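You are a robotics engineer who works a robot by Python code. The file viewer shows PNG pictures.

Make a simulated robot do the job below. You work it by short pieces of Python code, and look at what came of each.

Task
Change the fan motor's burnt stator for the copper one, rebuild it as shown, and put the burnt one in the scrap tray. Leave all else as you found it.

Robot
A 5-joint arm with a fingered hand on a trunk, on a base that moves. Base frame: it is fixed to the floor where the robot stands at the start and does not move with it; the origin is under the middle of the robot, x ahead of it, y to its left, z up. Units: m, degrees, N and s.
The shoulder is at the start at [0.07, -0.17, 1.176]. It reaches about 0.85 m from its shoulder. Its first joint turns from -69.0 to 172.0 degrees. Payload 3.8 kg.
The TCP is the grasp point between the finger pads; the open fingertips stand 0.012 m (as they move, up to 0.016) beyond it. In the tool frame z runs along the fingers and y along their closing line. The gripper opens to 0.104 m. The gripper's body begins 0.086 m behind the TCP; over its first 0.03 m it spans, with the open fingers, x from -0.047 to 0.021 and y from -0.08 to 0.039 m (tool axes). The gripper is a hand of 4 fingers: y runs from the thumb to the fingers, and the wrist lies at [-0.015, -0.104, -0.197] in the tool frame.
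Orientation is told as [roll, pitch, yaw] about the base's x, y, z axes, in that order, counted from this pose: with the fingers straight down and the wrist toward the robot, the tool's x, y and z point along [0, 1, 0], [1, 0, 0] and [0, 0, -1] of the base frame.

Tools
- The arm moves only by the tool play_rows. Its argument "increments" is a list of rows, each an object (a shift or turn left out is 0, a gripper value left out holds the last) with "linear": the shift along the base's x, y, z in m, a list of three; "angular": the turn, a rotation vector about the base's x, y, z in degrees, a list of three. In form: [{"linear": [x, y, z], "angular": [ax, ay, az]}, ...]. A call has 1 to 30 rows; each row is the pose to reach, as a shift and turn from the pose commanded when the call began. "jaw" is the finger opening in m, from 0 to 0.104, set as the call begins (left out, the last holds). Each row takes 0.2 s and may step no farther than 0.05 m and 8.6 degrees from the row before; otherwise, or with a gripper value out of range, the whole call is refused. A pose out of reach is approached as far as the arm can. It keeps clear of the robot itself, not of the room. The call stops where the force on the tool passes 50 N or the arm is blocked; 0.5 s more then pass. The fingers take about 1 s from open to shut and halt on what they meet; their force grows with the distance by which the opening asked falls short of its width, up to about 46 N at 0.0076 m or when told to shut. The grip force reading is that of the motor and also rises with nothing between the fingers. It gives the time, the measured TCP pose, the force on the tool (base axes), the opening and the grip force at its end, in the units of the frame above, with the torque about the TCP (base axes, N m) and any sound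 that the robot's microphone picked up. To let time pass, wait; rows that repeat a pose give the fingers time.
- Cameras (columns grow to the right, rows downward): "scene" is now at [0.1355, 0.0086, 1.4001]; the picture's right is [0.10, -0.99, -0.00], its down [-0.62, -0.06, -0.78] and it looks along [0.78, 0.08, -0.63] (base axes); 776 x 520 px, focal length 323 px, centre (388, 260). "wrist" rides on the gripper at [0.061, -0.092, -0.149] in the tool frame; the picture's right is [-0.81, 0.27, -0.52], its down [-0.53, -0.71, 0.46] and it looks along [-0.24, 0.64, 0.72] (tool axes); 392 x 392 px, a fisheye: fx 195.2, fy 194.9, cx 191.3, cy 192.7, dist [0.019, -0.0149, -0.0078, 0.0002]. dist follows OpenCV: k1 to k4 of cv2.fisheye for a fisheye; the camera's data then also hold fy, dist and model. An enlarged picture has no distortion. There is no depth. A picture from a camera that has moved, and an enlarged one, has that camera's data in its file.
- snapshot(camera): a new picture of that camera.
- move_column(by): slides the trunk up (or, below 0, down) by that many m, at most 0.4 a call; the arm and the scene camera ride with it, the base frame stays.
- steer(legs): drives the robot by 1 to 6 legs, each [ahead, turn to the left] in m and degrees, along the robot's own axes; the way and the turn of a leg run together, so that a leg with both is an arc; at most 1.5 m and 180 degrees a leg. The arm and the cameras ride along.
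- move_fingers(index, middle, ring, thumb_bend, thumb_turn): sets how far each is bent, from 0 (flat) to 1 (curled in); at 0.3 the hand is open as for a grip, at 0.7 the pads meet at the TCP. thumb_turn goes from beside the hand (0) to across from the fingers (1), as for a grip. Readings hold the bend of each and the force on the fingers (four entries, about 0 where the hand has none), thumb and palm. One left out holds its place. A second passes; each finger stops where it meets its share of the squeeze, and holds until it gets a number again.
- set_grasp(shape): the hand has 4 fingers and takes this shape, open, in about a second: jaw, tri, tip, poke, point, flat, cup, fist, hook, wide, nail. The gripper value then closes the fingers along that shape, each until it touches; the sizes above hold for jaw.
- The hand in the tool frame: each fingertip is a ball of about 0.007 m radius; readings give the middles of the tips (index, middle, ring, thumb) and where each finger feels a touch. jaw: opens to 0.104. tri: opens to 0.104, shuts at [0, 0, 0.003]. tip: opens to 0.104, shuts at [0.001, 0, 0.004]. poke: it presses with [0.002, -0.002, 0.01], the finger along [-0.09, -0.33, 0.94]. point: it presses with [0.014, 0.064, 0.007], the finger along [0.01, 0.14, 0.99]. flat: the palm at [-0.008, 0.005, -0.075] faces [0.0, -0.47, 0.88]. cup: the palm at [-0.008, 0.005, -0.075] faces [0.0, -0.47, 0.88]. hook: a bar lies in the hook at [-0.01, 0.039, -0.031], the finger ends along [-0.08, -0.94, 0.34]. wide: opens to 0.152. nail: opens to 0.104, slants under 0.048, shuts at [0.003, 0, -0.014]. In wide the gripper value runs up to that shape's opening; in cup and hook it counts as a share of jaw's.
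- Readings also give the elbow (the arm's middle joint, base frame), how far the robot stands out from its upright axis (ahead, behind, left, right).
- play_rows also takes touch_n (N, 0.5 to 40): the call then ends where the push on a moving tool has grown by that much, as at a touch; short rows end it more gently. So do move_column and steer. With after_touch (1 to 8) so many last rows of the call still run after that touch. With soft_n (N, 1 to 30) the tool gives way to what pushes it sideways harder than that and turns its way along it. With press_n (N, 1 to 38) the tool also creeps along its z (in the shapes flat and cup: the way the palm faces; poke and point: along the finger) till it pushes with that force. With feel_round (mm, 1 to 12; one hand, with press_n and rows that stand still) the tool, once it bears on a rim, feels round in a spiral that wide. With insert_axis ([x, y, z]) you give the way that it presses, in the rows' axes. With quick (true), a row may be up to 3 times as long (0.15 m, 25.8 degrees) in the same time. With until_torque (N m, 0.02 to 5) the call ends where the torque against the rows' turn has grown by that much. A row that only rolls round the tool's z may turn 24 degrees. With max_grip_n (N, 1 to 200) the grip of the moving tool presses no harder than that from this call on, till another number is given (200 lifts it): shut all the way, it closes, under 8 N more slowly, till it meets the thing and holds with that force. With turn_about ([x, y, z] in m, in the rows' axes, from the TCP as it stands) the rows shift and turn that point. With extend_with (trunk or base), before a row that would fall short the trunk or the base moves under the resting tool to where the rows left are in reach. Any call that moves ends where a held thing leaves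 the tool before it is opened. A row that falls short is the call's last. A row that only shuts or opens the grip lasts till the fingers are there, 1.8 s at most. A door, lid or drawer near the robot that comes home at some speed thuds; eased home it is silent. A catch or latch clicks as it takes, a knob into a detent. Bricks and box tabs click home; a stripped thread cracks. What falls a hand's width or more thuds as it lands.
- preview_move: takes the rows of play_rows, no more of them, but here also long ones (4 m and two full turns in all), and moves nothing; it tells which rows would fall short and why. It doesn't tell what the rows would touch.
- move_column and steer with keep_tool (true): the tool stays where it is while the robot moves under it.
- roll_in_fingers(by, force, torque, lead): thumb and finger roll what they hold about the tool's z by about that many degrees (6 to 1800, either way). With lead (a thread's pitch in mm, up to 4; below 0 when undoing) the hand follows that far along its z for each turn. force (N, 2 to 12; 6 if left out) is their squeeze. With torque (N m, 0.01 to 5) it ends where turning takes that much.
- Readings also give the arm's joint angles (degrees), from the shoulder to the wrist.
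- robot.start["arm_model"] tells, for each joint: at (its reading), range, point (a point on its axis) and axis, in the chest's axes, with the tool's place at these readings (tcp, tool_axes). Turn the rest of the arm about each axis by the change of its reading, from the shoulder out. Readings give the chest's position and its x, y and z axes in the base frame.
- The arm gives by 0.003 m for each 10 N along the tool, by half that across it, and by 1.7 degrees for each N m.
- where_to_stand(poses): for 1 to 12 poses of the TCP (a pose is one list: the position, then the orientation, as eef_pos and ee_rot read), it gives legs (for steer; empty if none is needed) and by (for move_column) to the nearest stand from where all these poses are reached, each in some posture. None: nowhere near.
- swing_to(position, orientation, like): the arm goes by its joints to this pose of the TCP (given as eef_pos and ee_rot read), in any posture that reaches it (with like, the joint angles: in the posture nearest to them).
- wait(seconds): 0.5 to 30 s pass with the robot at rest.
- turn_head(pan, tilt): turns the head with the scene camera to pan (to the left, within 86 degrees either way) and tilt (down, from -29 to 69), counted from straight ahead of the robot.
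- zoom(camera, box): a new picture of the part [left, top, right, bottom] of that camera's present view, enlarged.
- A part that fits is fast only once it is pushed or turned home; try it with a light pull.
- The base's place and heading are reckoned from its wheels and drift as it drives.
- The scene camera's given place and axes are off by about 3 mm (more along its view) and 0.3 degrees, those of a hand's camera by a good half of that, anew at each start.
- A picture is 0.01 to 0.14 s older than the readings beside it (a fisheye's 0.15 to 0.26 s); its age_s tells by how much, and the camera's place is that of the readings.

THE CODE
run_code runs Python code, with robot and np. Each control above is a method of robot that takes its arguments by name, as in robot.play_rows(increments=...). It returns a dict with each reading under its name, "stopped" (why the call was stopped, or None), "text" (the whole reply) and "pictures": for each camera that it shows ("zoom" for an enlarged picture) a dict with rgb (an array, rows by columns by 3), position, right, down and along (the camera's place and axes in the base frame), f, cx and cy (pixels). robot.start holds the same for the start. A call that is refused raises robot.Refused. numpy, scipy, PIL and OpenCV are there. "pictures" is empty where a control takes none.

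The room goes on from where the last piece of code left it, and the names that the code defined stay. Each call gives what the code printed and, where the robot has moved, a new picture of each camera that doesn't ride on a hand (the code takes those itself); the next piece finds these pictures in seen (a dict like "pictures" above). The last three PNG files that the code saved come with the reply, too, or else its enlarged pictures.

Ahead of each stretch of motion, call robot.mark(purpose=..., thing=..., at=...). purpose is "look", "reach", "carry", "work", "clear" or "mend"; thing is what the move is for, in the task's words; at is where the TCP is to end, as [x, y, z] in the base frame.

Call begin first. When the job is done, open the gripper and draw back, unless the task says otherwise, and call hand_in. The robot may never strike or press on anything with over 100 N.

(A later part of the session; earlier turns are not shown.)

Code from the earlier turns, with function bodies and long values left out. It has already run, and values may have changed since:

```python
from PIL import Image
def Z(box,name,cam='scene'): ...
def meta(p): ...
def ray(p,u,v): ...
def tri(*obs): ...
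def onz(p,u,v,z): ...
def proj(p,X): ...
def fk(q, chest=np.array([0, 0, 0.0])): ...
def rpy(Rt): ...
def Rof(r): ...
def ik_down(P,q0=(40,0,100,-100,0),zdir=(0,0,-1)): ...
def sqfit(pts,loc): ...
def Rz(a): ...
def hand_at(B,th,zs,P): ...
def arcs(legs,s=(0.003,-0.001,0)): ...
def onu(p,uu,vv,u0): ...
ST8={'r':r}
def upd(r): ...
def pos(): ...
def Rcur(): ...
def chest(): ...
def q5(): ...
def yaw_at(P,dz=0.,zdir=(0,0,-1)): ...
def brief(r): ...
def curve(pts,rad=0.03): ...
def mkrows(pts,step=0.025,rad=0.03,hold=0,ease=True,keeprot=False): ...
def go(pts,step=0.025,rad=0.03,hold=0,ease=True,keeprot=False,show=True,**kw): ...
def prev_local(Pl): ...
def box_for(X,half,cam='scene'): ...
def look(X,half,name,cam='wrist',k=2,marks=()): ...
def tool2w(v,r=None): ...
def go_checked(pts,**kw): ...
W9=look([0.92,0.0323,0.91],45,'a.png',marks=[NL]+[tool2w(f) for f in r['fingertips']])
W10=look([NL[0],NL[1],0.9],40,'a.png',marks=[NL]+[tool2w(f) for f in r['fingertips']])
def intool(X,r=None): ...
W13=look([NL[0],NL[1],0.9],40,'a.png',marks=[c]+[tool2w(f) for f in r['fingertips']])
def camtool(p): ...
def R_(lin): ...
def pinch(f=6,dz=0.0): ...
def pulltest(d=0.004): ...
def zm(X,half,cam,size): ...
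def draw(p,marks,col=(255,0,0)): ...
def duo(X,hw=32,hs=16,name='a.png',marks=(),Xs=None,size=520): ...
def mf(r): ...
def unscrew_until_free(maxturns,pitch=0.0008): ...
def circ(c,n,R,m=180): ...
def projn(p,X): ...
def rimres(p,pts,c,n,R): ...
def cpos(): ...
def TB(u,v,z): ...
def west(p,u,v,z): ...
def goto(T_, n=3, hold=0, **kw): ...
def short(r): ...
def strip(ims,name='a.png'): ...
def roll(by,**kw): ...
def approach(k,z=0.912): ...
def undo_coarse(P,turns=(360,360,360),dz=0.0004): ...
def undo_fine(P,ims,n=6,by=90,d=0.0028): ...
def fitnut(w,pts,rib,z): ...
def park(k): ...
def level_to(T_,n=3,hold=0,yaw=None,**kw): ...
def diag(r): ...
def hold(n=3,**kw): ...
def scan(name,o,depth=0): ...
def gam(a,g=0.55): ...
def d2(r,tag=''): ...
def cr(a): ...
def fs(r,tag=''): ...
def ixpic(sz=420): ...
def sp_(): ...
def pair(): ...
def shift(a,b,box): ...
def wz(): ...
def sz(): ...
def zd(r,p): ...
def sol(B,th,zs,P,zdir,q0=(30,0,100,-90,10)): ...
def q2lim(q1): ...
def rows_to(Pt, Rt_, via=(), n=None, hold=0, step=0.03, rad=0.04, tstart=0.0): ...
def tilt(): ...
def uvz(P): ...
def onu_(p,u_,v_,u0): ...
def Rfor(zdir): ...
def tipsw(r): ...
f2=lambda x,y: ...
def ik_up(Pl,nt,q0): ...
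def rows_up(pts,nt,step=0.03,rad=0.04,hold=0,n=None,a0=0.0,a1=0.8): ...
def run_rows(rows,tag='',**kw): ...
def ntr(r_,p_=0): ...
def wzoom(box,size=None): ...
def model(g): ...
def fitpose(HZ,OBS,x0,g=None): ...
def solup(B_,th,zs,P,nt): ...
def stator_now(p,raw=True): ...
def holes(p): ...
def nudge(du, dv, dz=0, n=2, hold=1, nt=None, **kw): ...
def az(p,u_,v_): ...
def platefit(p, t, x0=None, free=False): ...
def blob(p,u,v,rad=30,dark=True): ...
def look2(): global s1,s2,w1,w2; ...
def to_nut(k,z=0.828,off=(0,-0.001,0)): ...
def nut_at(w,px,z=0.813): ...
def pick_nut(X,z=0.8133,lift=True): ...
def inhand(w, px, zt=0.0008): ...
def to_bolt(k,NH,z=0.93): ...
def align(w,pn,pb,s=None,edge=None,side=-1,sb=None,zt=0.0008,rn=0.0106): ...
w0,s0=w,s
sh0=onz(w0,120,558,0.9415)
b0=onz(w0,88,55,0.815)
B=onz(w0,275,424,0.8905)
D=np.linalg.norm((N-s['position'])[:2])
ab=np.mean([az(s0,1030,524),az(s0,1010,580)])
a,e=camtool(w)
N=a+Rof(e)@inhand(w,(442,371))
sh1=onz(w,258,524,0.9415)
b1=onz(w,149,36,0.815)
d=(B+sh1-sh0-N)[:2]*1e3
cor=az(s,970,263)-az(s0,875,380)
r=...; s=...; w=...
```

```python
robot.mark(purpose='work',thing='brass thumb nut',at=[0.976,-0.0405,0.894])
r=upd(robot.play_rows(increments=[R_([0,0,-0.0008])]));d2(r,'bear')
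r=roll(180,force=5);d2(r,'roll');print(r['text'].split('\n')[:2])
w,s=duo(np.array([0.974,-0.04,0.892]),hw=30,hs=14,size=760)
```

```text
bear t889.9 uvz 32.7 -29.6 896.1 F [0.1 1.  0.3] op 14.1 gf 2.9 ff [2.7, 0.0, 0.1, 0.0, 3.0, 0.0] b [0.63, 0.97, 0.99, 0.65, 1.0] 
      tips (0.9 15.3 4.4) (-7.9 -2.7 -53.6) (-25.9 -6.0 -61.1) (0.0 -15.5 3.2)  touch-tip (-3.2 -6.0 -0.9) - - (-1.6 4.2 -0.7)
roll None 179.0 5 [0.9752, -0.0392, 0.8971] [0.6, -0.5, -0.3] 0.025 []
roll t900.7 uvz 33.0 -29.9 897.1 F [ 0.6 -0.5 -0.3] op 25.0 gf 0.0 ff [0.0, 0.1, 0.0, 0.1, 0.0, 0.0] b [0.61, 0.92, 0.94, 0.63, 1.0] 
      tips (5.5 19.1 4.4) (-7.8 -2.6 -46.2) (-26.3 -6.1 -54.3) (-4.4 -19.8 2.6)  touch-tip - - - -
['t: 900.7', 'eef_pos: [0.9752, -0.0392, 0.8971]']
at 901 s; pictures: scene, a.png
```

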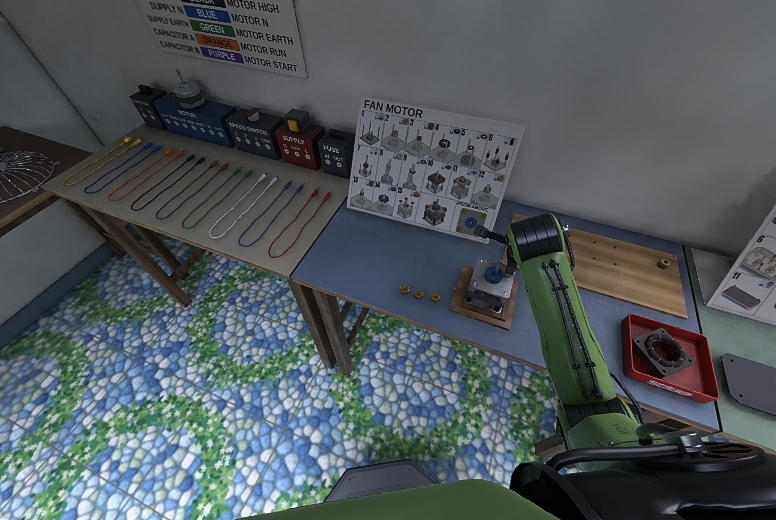

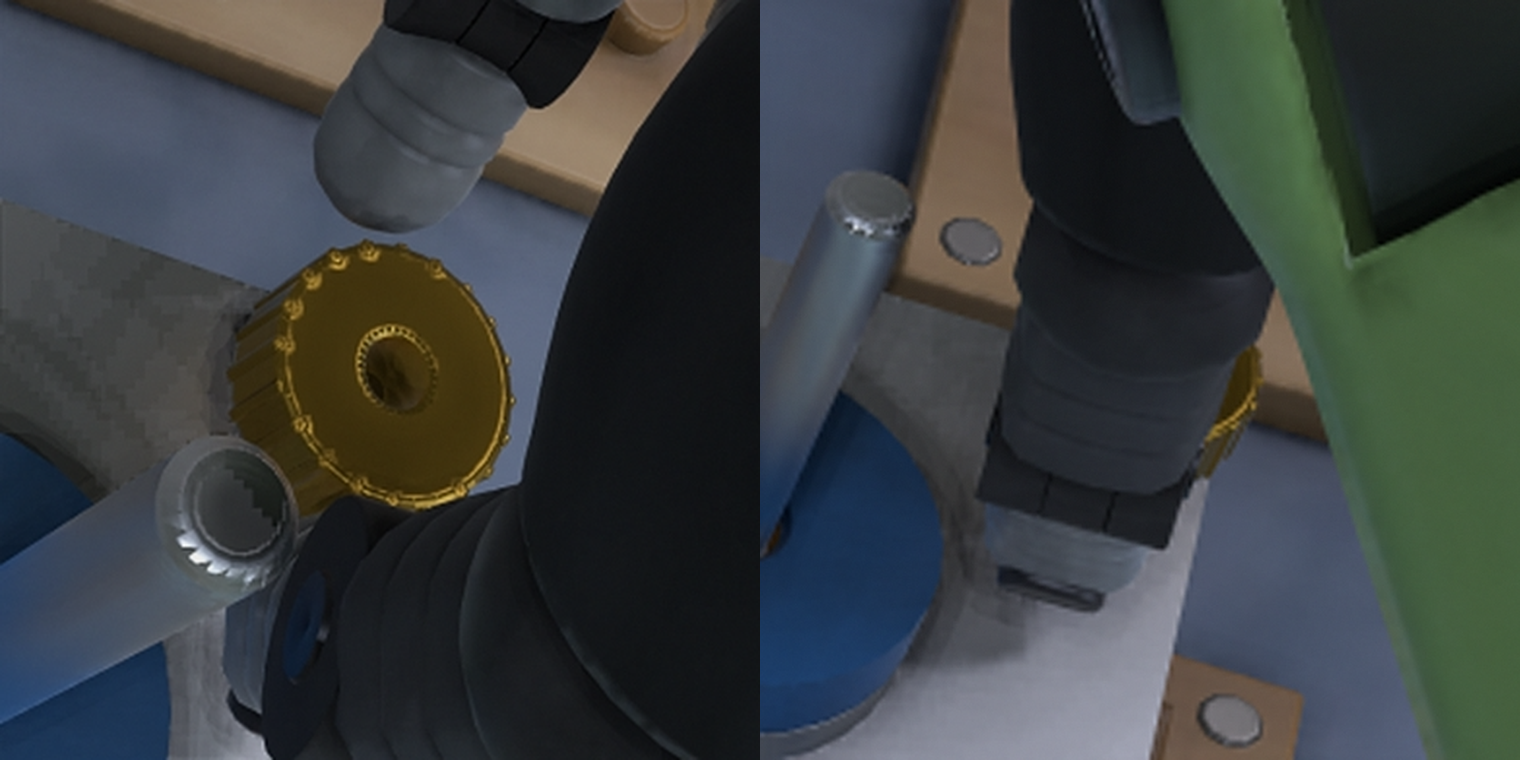

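```python
def nutz(w,px,B,psh=None):
    c=np.zeros(3) if psh is None else onz(w,*psh,0.9415)-sh0
    Bc=B+c;o,d=ray(w,*px);t=((Bc-o)[:2]@d[:2])/(d[:2]@d[:2]);X=o+t*d
    a,e=camtool(w)
    print('nut top z %.4f'%X[2],'off axis %.2f'%(np.linalg.norm((X-Bc)[:2])*1e3),'in tool',(Rof(e).T@(X-a)*1e3).round(1),'ref',(c*1e3).round(1))
    return X
nutz(w,(397,368),B,(243,510))
print(cpos())
r=upd(robot.play_rows(increments=[R_([0,0,-0.0018])]));d2(r,'lower');print(cpos())
r=roll(360,force=5);d2(r,'roll')
w,s=duo(np.array([0.974,-0.04,0.892]),hw=30,hs=14,size=760)
```

```text
nut top z 0.8953 off axis 0.84 in tool [-0.2 -3.   1.7] ref [-0.9 -0.1  0. ]
[ 0.9751 -0.0397  0.8967]
lower t901.3 uvz 32.2 -30.2 893.8 F [ 0.1 -0.4  0. ] op 26.7 gf 0.1 ff [0.1, 0.1, 0.0, 0.0, 0.1, 0.0] b [0.6, 0.93, 0.95, 0.6, 1.0] 
      tips (0.2 20.1 4.0) (-9.3 -4.3 -46.6) (-25.3 -7.5 -54.7) (-0.1 -21.3 3.1)  touch-tip - - - -
[ 0.9749 -0.0404  0.8944]
roll None 358.0 9 [0.9745, -0.0395, 0.8937] [0.9, 0.8, 0.0] 0.0225 []
roll t922.1 uvz 32.3 -30.3 893.7 F [-0.6  0.2  0. ] op 22.5 gf 0.1 ff [0.0, 0.0, 0.0, 0.1, 0.0, 0.0] b [0.61, 0.94, 0.96, 0.64, 1.0] 
      tips (5.4 19.3 3.6) (-9.1 -3.5 -49.0) (-25.7 -6.9 -57.2) (-3.9 -19.6 4.0)  touch-tip - - - -
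at 922 s; pictures: scene, a.png
```

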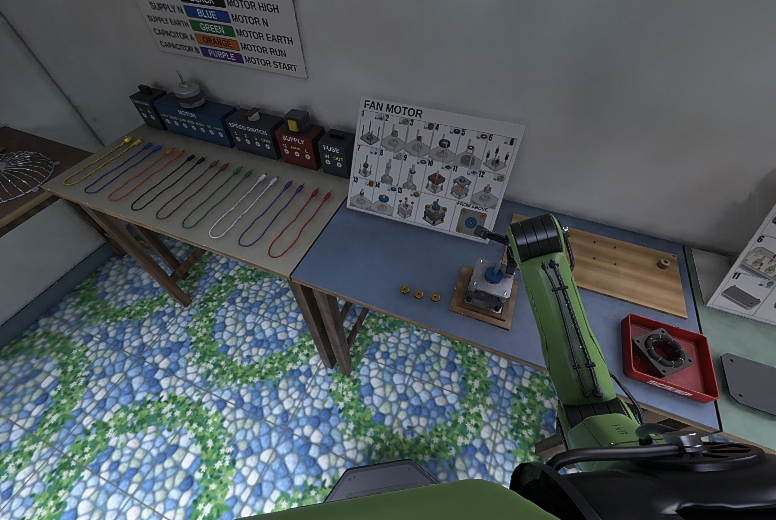

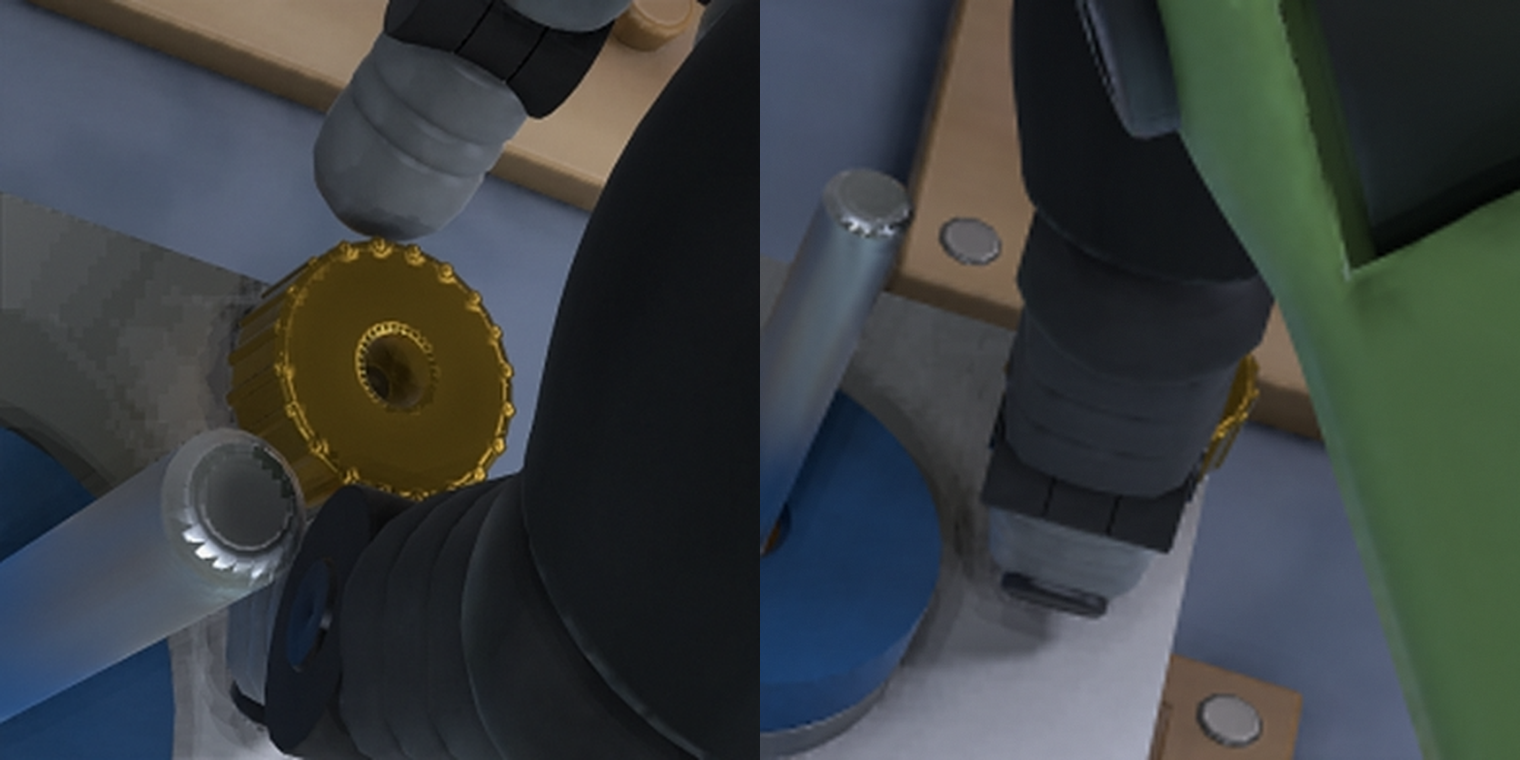

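```python
nutz(w,(397,366),B,(248,500))
def rolltxt(r):
    known=set(robot.start.keys())
    print([l for l in r['text'].split('\n') if l.split(':')[0] not in known])
r=roll(460,force=6);d2(r,'roll');rolltxt(r)
w,s=duo(np.array([0.974,-0.04,0.892]),hw=30,hs=14,size=760)
```

```text
nut top z 0.8946 off axis 0.58 in tool [ 0.1 -3.1  1.2] ref [-0.2 -0.9  0. ]
roll None 464.0 12 [0.9746, -0.0395, 0.8937] [0.1, -0.6, 0.6] 0.0207 []
roll t948.7 uvz 32.4 -30.3 893.7 F [-0.9  0.4  0.1] op 20.7 gf 0.1 ff [0.0, 0.0, 0.1, 0.0, 0.1, 0.1] b [0.62, 0.95, 0.97, 0.66, 1.0] 
      tips (6.4 17.7 4.2) (-7.9 -3.1 -50.9) (-25.0 -5.5 -57.6) (-5.9 -18.6 3.7)  touch-tip - - - -
['mean force: [-0.87, 0.39, 0.12]', 'fingers rolled: 464.0', 'strokes: 12']
at 949 s; pictures: scene, a.png
```

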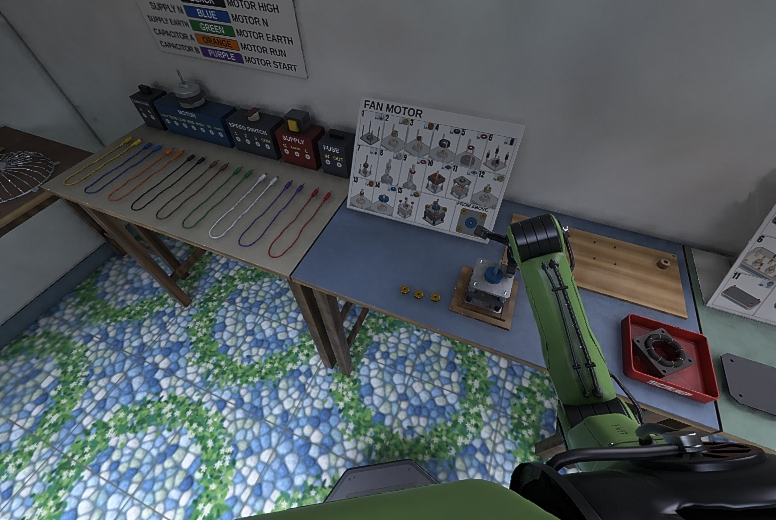

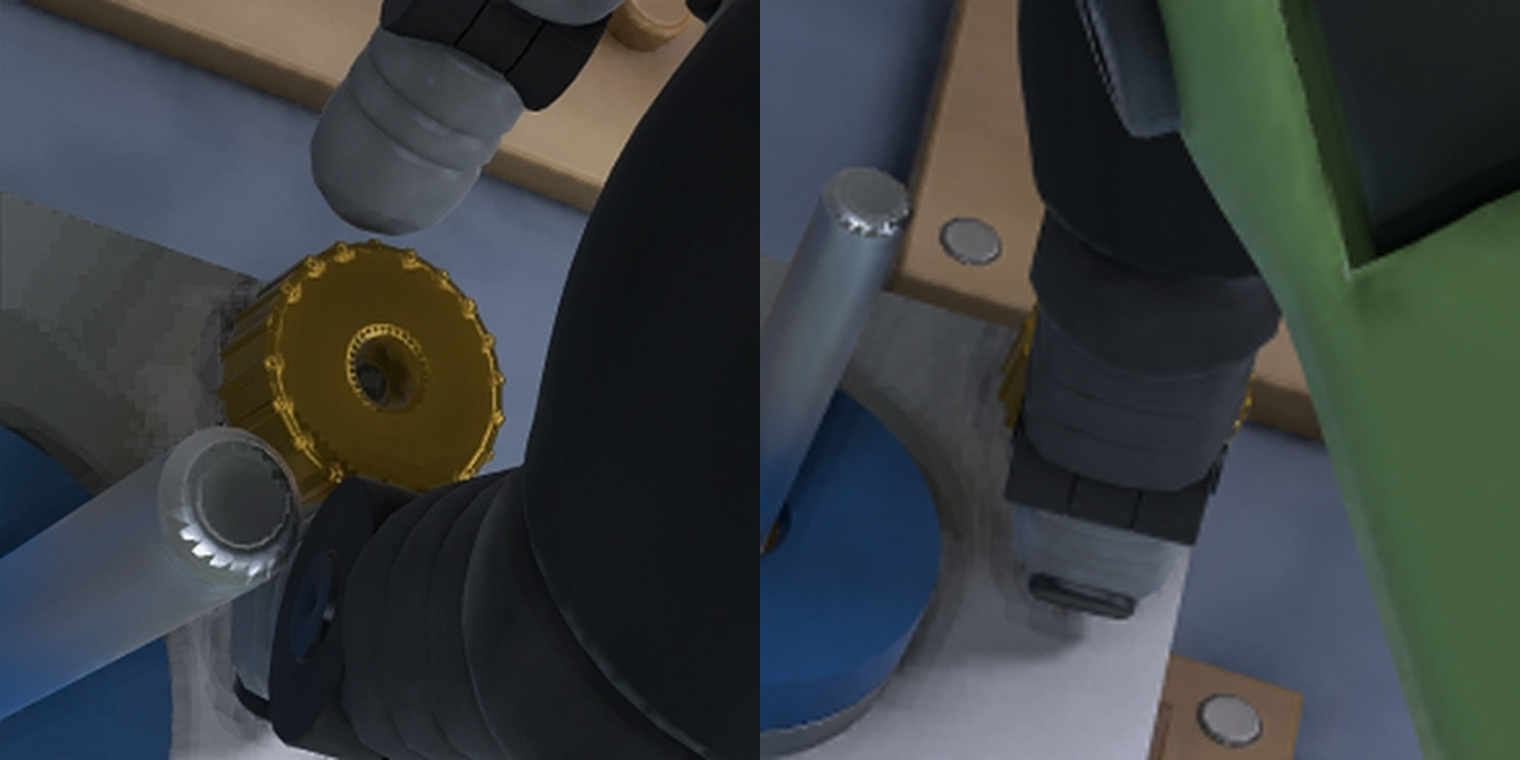

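```python
nutz(w,(388,368),B,(245,498))
r=roll(400,force=6,torque=0.06);d2(r,'roll');rolltxt(r)
wprev=w
w,s=duo(np.array([0.974,-0.04,0.892]),hw=30,hs=14,size=760)
```

```text
nut top z 0.8936 off axis 0.65 in tool [ 0.3 -3.1  2.2] ref [-0.1 -0.7  0. ]
roll None 398.0 10 [0.9745, -0.0394, 0.8936] [0.3, 0.6, -0.5] 0.0257 []
roll t971.5 uvz 32.3 -30.2 893.6 F [-1.4  0.5  0.1] op 25.7 gf 0.0 ff [0.0, 0.1, 0.2, 0.1, 0.1, 0.0] b [0.62, 0.95, 0.97, 0.64, 1.0] 
      tips (5.4 18.9 2.4) (-8.9 -3.2 -49.7) (-24.7 -6.4 -59.5) (-8.4 -17.9 3.7)  touch-tip - - - -
['mean force: [-1.38, 0.46, 0.08]', 'fingers rolled: 398.0', 'strokes: 10']
at 972 s; pictures: scene, a.png
```

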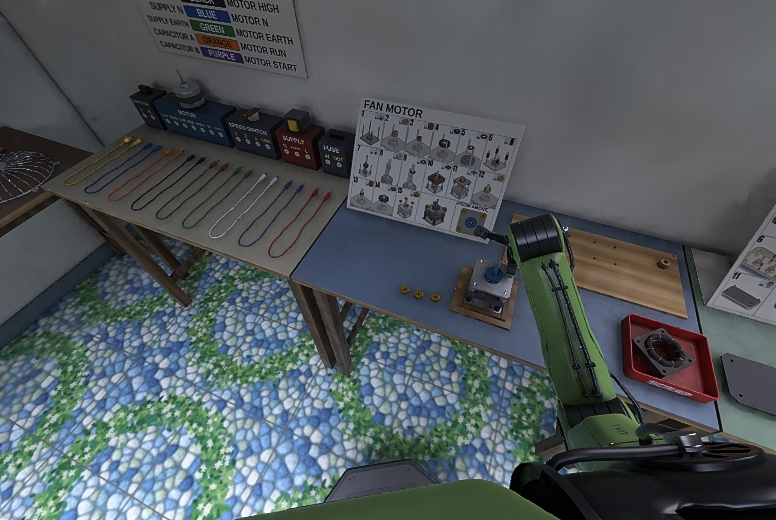

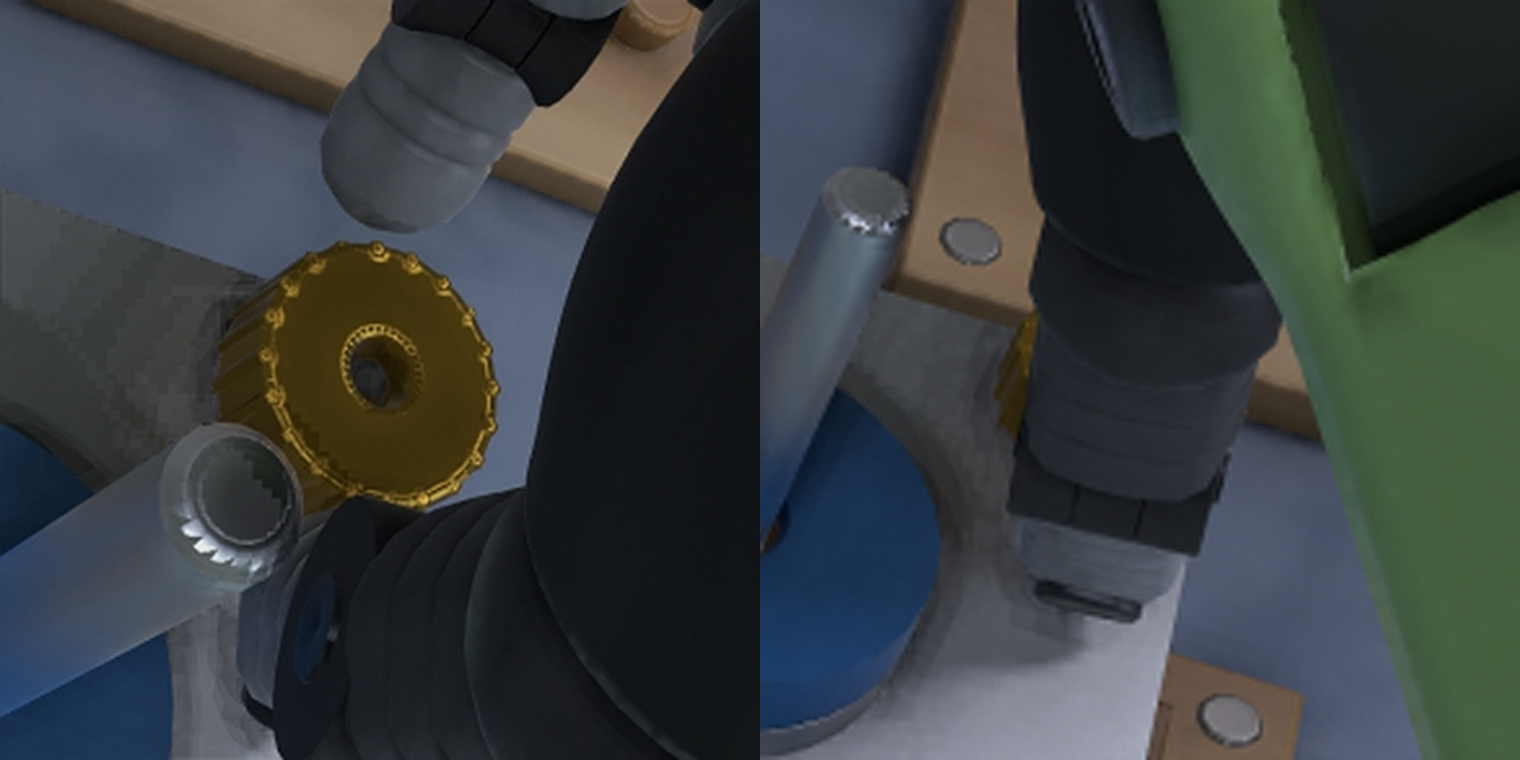

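```python
print(ST8['r']['t'],ST8['r']['eef_pos'],ST8['r']['shape'],ST8['r']['opening'])
nutz(w,(382,368),B,(246,493))
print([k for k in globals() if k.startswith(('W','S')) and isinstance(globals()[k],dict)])
wA=zm(np.array([0.974,-0.04,0.892]),20,'wrist',760);Image.fromarray(wA['rgb']).save('a.png')
```

```text
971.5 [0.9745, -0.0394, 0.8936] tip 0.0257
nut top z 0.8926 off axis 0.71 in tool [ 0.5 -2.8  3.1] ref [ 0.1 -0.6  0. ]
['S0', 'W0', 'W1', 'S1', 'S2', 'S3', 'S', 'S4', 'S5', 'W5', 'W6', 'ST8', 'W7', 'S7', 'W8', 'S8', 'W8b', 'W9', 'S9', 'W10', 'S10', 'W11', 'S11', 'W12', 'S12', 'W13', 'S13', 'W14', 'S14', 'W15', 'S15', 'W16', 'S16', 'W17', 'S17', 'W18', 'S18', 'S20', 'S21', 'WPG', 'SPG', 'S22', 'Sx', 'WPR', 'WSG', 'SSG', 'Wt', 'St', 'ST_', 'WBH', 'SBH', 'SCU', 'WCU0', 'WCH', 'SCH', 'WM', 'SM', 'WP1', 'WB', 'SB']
at 972 s; pictures: a.png
```

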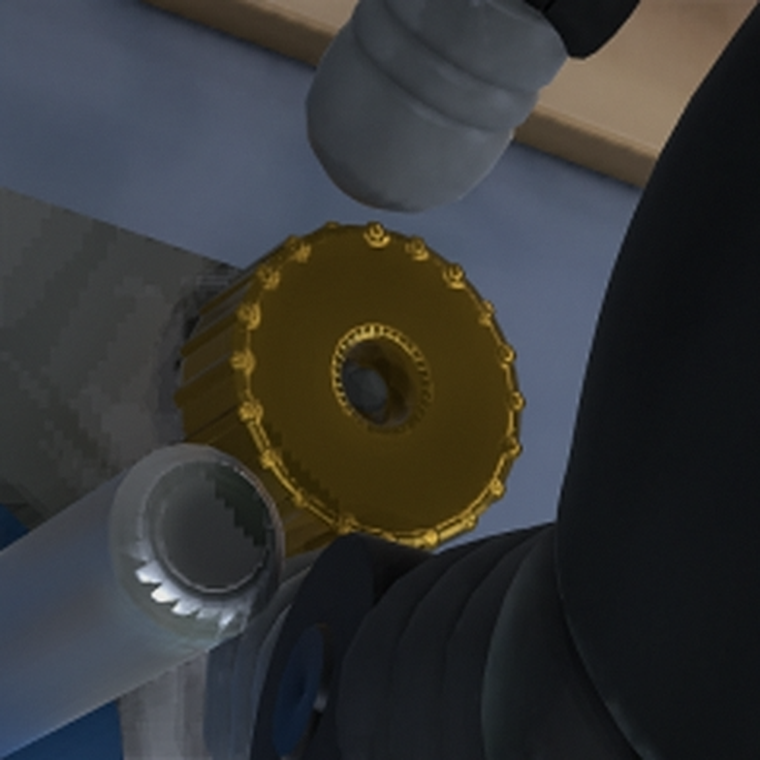

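```python
r=roll(80,force=8,torque=0.06);d2(r,'roll');rolltxt(r)
wB_=zm(np.array([0.974,-0.04,0.892]),20,'wrist',760);Image.fromarray(np.hstack([wA['rgb'],wB_['rgb']])).save('a.png')
```

```text
roll None 86.0 4 [0.9745, -0.0394, 0.8937] [0.1, 0.4, -0.1] 0.0207 []
roll t982.7 uvz 32.3 -30.2 893.7 F [-0.4 -0.  -0.2] op 20.7 gf 0.0 ff [0.0, 0.1, 0.1, 0.1, 0.0, 0.1] b [0.62, 0.96, 0.97, 0.65, 1.0] 
      tips (5.5 18.5 3.7) (-8.3 -2.9 -51.9) (-24.7 -6.4 -59.5) (-4.8 -18.5 3.1)  touch-tip - - - -
['mean force: [-0.35, -0.02, -0.16]', 'fingers rolled: 86.0', 'strokes: 4']
at 983 s; pictures: scene, a.png
```

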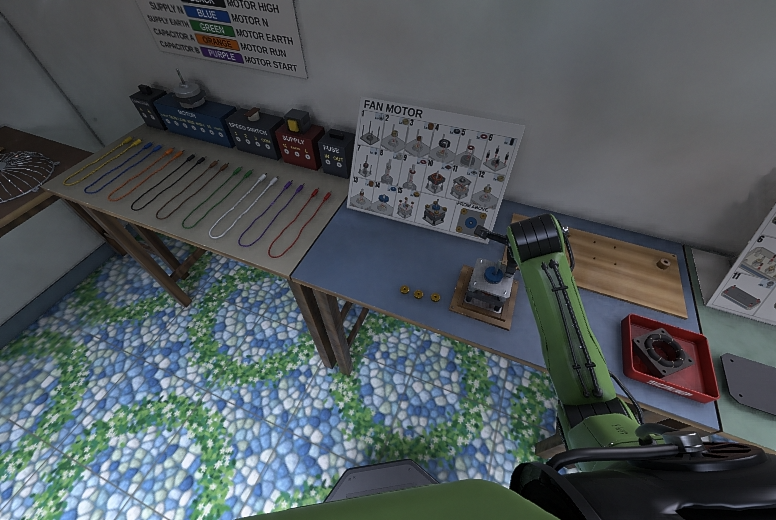

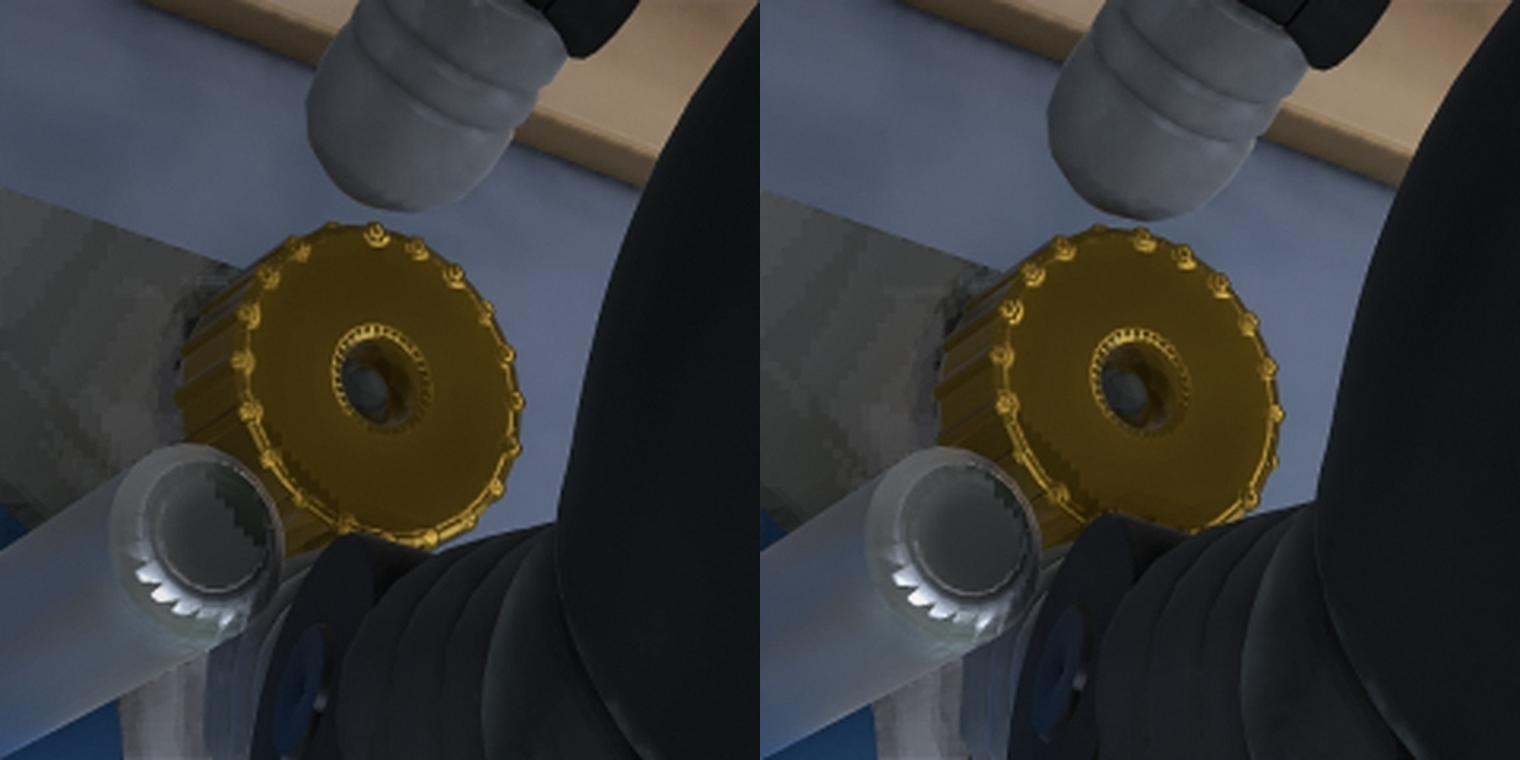

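```python
def ribphase(w,px,z=0.893,N=20):
    C=onz(w,*px,z);g=w['rgb'].astype(float);g=(g[...,0]+g[...,1])/2-g[...,2]
    th=np.radians(np.arange(0,360,0.5));best=None
    from scipy.ndimage import map_coordinates,gaussian_filter1d
    prof=[]
    for rr in (0.0098,0.0101,0.0104,0.0107):
        P=np.array([proj(w,C+[rr*np.cos(t),rr*np.sin(t),0]) for t in th])
        prof.append(map_coordinates(g,[P[:,1],P[:,0]],order=1))
    p=np.mean(prof,0);p=p-gaussian_filter1d(p,20,mode='wrap')
    sp={n:abs((p*np.exp(-1j*n*th)).sum()) for n in range(14,28)};n=max(sp,key=sp.get)
    c=(p*np.exp(-1j*N*th)).sum();return round(float(-np.degrees(np.angle(c))/N%(360/N)),2),n,round(abs(c))
print(ribphase(wA,(382,378)),ribphase(wB_,(381,381)))
r=roll(45,force=8);d2(r,'roll');rolltxt(r)
wC=zm(np.array([0.974,-0.04,0.892]),20,'wrist',760);Image.fromarray(np.hstack([wB_['rgb'],wC['rgb']])).save('a.png')
print(ribphase(wC,(381,381)))
```

```text
(17.03, 20, 4021) (13.79, 20, 3457)
roll None 48.0 3 [0.9746, -0.0394, 0.8937] [-0.2, -0.4, 0.2] 0.0177 []
roll t991.5 uvz 32.4 -30.2 893.7 F [-1.8  0.6  0. ] op 17.7 gf 0.0 ff [0.0, 0.1, 0.0, 0.1, 0.1, 0.0] b [0.61, 0.95, 0.97, 0.66, 1.0] 
      tips (5.5 18.5 3.7) (-8.8 -3.3 -49.7) (-24.7 -6.4 -59.5) (-6.9 -17.6 3.9)  touch-tip - - - -
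['mean force: [-1.82, 0.65, 0.04]', 'fingers rolled: 48.0', 'strokes: 3']
(9.23, 20, 4297)
at 992 s; pictures: scene, a.png
```

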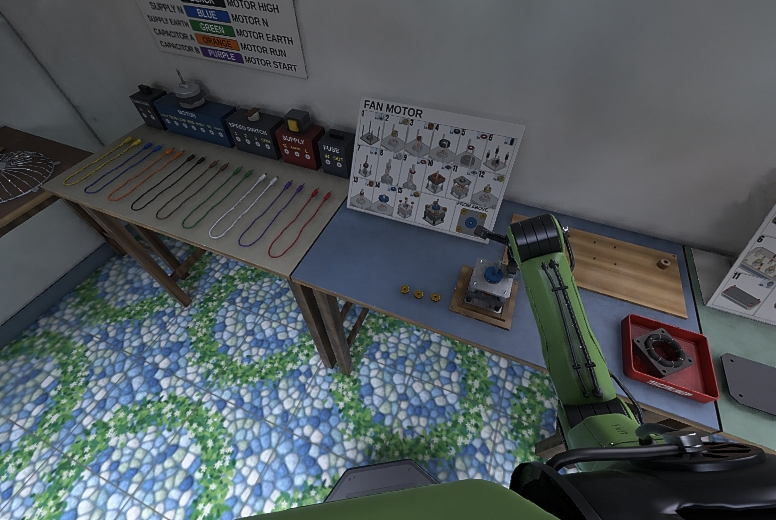

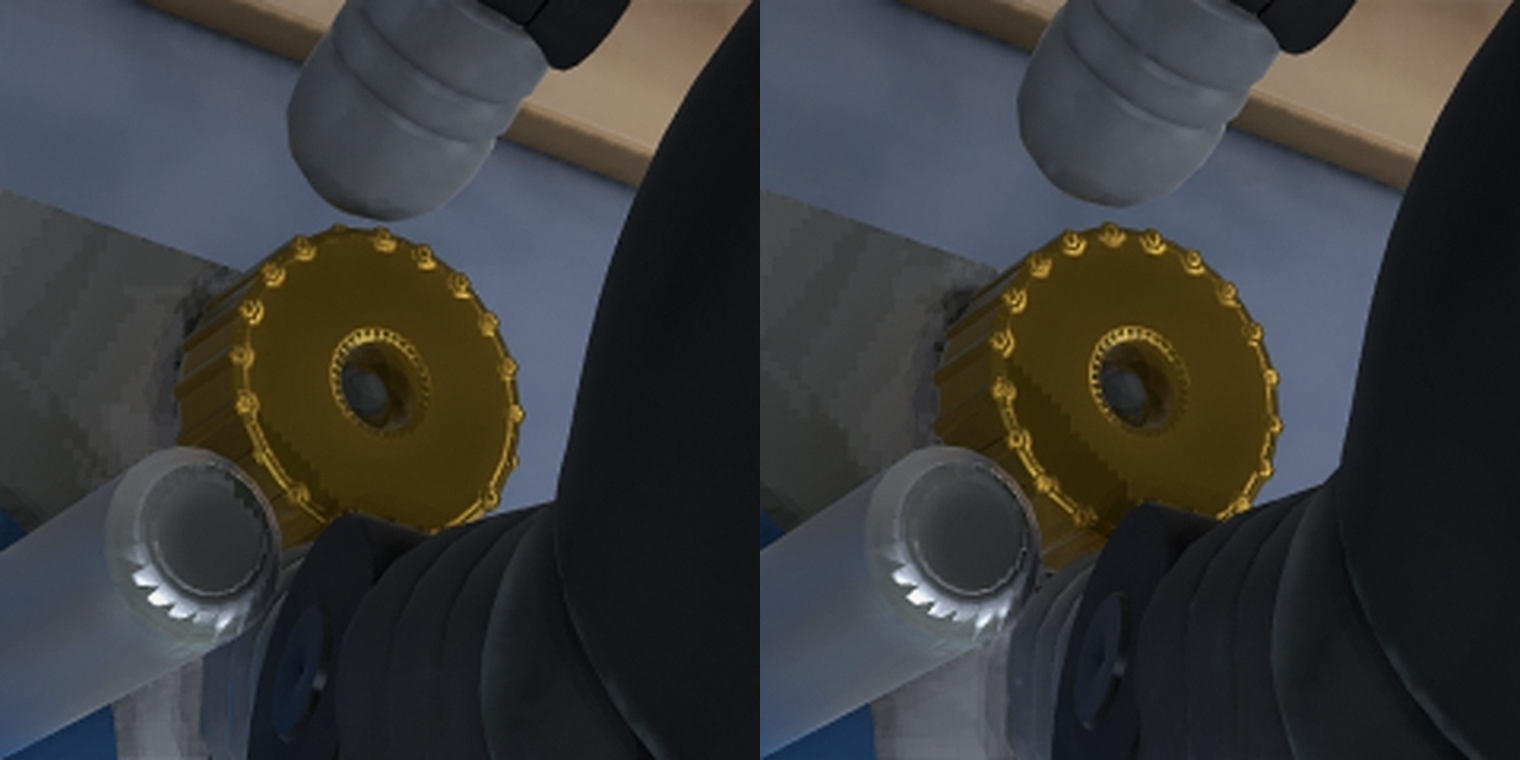

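```python
for k_ in ['W0','W1','W5','W6','W7','W8','W8b','W9','W10','W11','W12','W13','W14','W15','W16','W17','W18']:
    p=globals()[k_]
    try:
        a,e=camtool(p);print(k_,p['rgb'].shape,a.round(4),e.round(1),round(p['f']))
    except Exception as ex: print(k_,ex)
ims=[np.array(Image.fromarray(globals()[k_]['rgb']).resize((330,330))) for k_ in ['W0','W1','W5','W6','W7','W8','W8b','W9','W10','W11','W12','W13','W14','W15','W16','W17','W18','WB']]
Image.fromarray(np.vstack([np.hstack(ims[i:i+6]) for i in (0,6,12)])).save('a.png')
cr=lambda p,c:np.array(Image.fromarray(p['rgb'][c[1]-70:c[1]+70,c[0]-70:c[0]+70]).resize((500,500),Image.LANCZOS))
Image.fromarray(np.clip(np.hstack([cr(wA,(382,378)),cr(wB_,(381,381)),cr(wC,(381,379))])*1.8,0,255).astype(np.uint8)).save('b.png')
```

```text
W0 (392, 392, 3) [ 0.5781 -0.1555  0.9733] [-0.  -0.1  0.1] 639
W1 (392, 392, 3) [ 0.5781 -0.1555  0.9733] [-0.  -0.1  0.1] 577
W5 (784, 784, 3) [ 0.9355 -0.1131  1.0135] [-0.  -0.1 -6.6] 1053
W6 (784, 784, 3) [ 0.9355 -0.1131  1.0135] [-0.  -0.1 -6.6] 1448
W7 (784, 784, 3) [0.9251 0.0019 0.995 ] [-0.1 -0.2 18.9] 1398
W8 (784, 784, 3) [0.9324 0.0677 0.9956] [-0.1 -0.1 26.1] 1004
W8b (784, 784, 3) [0.9324 0.0677 0.9956] [-0.1 -0.1 26.1] 1004
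W9 (784, 784, 3) [0.9155 0.0322 0.9264] [-0.1 -0.1 17.8] 1562
W10 (784, 784, 3) [0.9172 0.0347 0.8988] [ 0.2 -0.2 18. ] 1789
W11 (784, 784, 3) [0.9182 0.0349 0.8968] [ 0.1 -0.2 18.2] 1789
W12 (784, 784, 3) [0.9182 0.034  0.8998] [ 0.3 -0.7 18. ] 1786
W13 (784, 784, 3) [0.921  0.0311 0.8929] [-0.2  0.1 17.8] 1797
W14 (784, 784, 3) [0.9205 0.0332 0.8937] [-0.1  0.2 18. ] 1789
W15 (784, 784, 3) [0.9214 0.0325 0.8953] [ 0.   0.2 18. ] 1786
W16 (784, 784, 3) [0.9199 0.0321 0.8938] [-0.1  0.1 18. ] 1792
W17 (784, 784, 3) [0.9218 0.032  0.8959] [-0.   0.2 18. ] 1786
W18 (784, 784, 3) [0.9197 0.0327 0.8991] [-0.   0.4 18. ] 1783
at 992 s; pictures: a.png, b.png
```

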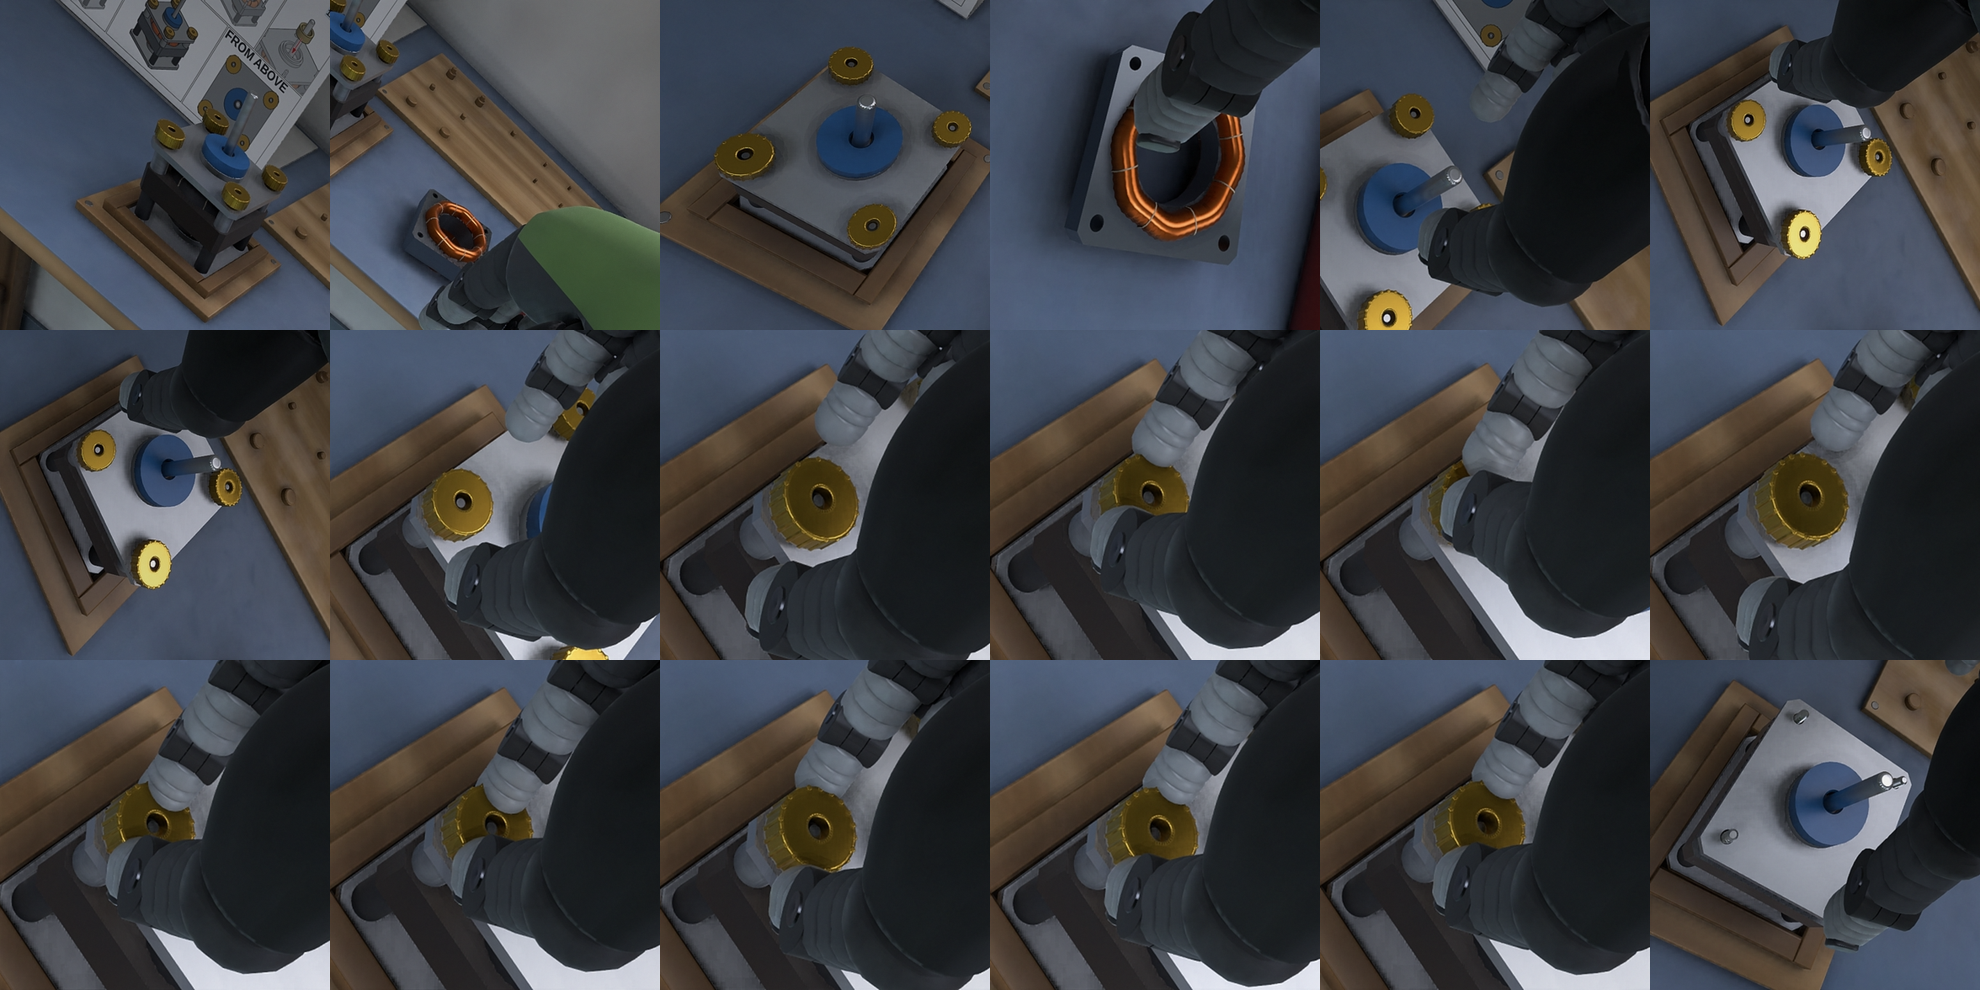

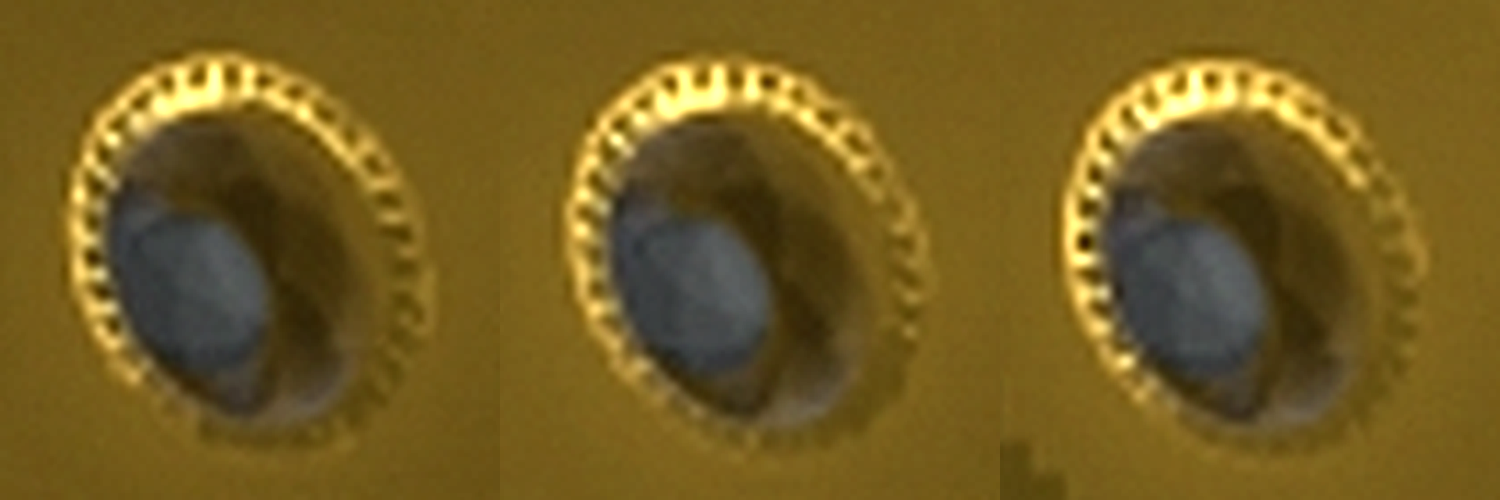

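```python
def crop(p,c,h,size=500,gain=1.8):
    q=dict(p);c=[int(round(x)) for x in c];k=size/(2*h)
    q['rgb']=np.clip(np.array(Image.fromarray(p['rgb'][c[1]-h:c[1]+h,c[0]-h:c[0]+h]).resize((size,size),Image.LANCZOS))*gain,0,255).astype(np.uint8)
    q['f']=p['f']*k;q['cx']=(p['cx']-(c[0]-h)+.5)*k-.5;q['cy']=(p['cy']-(c[1]-h)+.5)*k-.5;return q
kk=784/330
c9=crop(W9,(130*kk,171*kk),45);c10=crop(W10,(161*kk,167*kk),55);c13=crop(W13,(159*kk,164*kk),55);cC=crop(wC,(381,379),70)
Image.fromarray(np.hstack([c9['rgb'],c10['rgb'],c13['rgb'],cC['rgb']])).save('a.png')
```

```text
at 992 s; pictures: a.png
```

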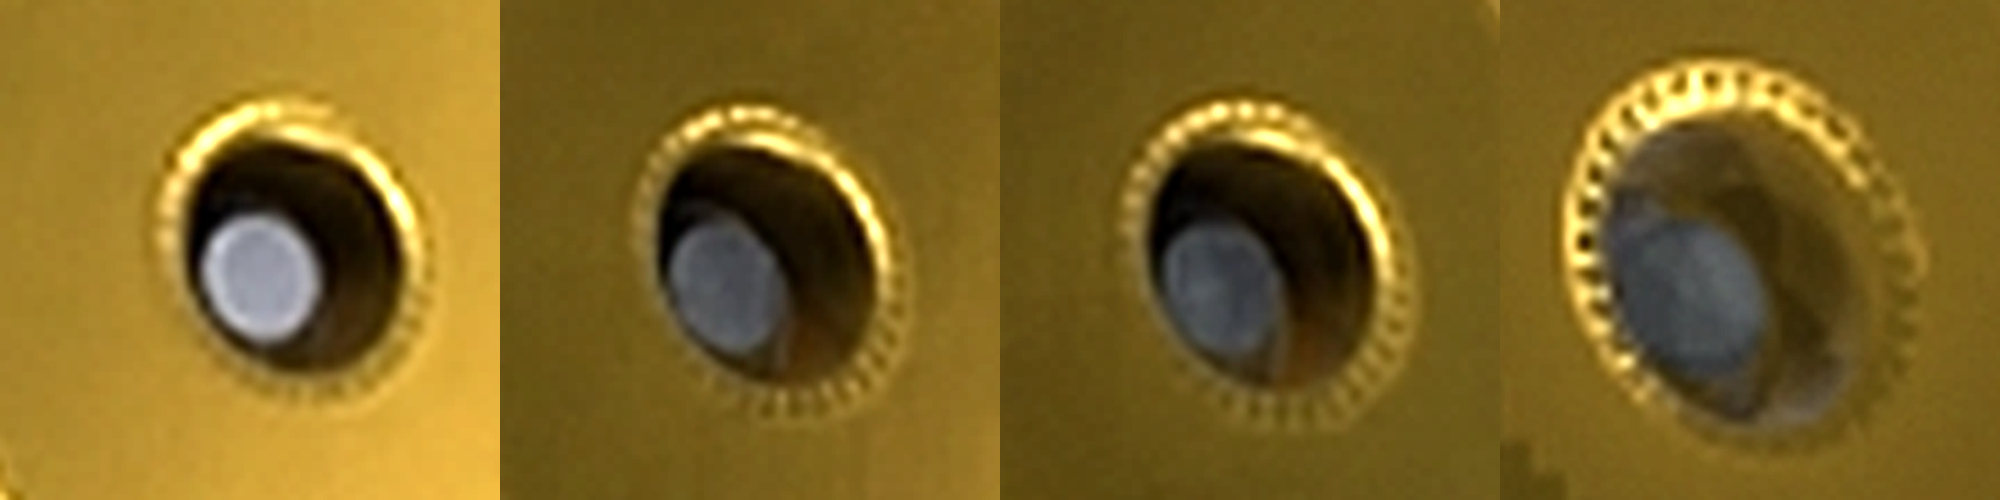

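```python
def depth(p,rim,tip,z=0.893):
    C=onz(p,*rim,z);o,d=ray(p,*tip);t=((C-o)[:2]@d[:2])/(d[:2]@d[:2]);X=o+t*d;return round((z-X[2])*1e3,2),round(np.linalg.norm((X-C)[:2])*1e3,2)
print(depth(c9,(297,253),(261,277)),depth(c10,(272,263),(227,287)),depth(c13,(269,266),(222,287)),'now',depth(cC,(246,256),(198,297)))
```

```text
(np.float64(1.94), np.float64(0.01)) (np.float64(2.0), np.float64(0.08)) (np.float64(1.93), np.float64(0.16)) now (np.float64(1.93), np.float64(0.17))
at 992 s; pictures: none, as the robot has not moved
```

```python
def tug():
    r=upd(robot.play_rows(increments=[R_([0,0,-0.0003])]*2,jaw=0.0,max_grip_n=8));d2(r,'pinch')
    r=pulltest(0.0025);d2(r,'pull');return r
r=tug()
wD=zm(np.array([0.974,-0.04,0.892]),20,'wrist',760);Image.fromarray(wD['rgb']).save('a.png')
```

```text
pinch t993.0 uvz 32.1 -30.2 893.6 F [ 0.1  0.7 -0.2] op 16.0 gf 8.6 ff [7.0, 0.0, 0.0, 0.0, 7.9, 0.0] b [0.64, 0.97, 0.99, 0.65, 1.0] 
      tips (0.7 14.7 3.9) (-9.7 -3.9 -54.7) (-25.1 -6.9 -61.4) (0.2 -16.6 3.4)  touch-tip (-0.4 -3.5 0.4) - - (-0.8 6.6 0.2)
pull t994.4 uvz 32.6 -29.9 895.5 F [-0.7  1.1 -2.7] op 15.8 gf 8.2 ff [6.1, 0.0, 0.0, 0.0, 7.6, 0.0] b [0.63, 1.0, 1.0, 0.65, 1.0] 
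      tips (0.7 14.7 3.9) (-9.2 -2.6 -58.2) (-25.5 -4.7 -65.0) (0.5 -14.9 2.8)  touch-tip (0.3 -4.1 0.5) - - (-1.9 5.0 1.6)
at 994 s; pictures: scene, a.png
```

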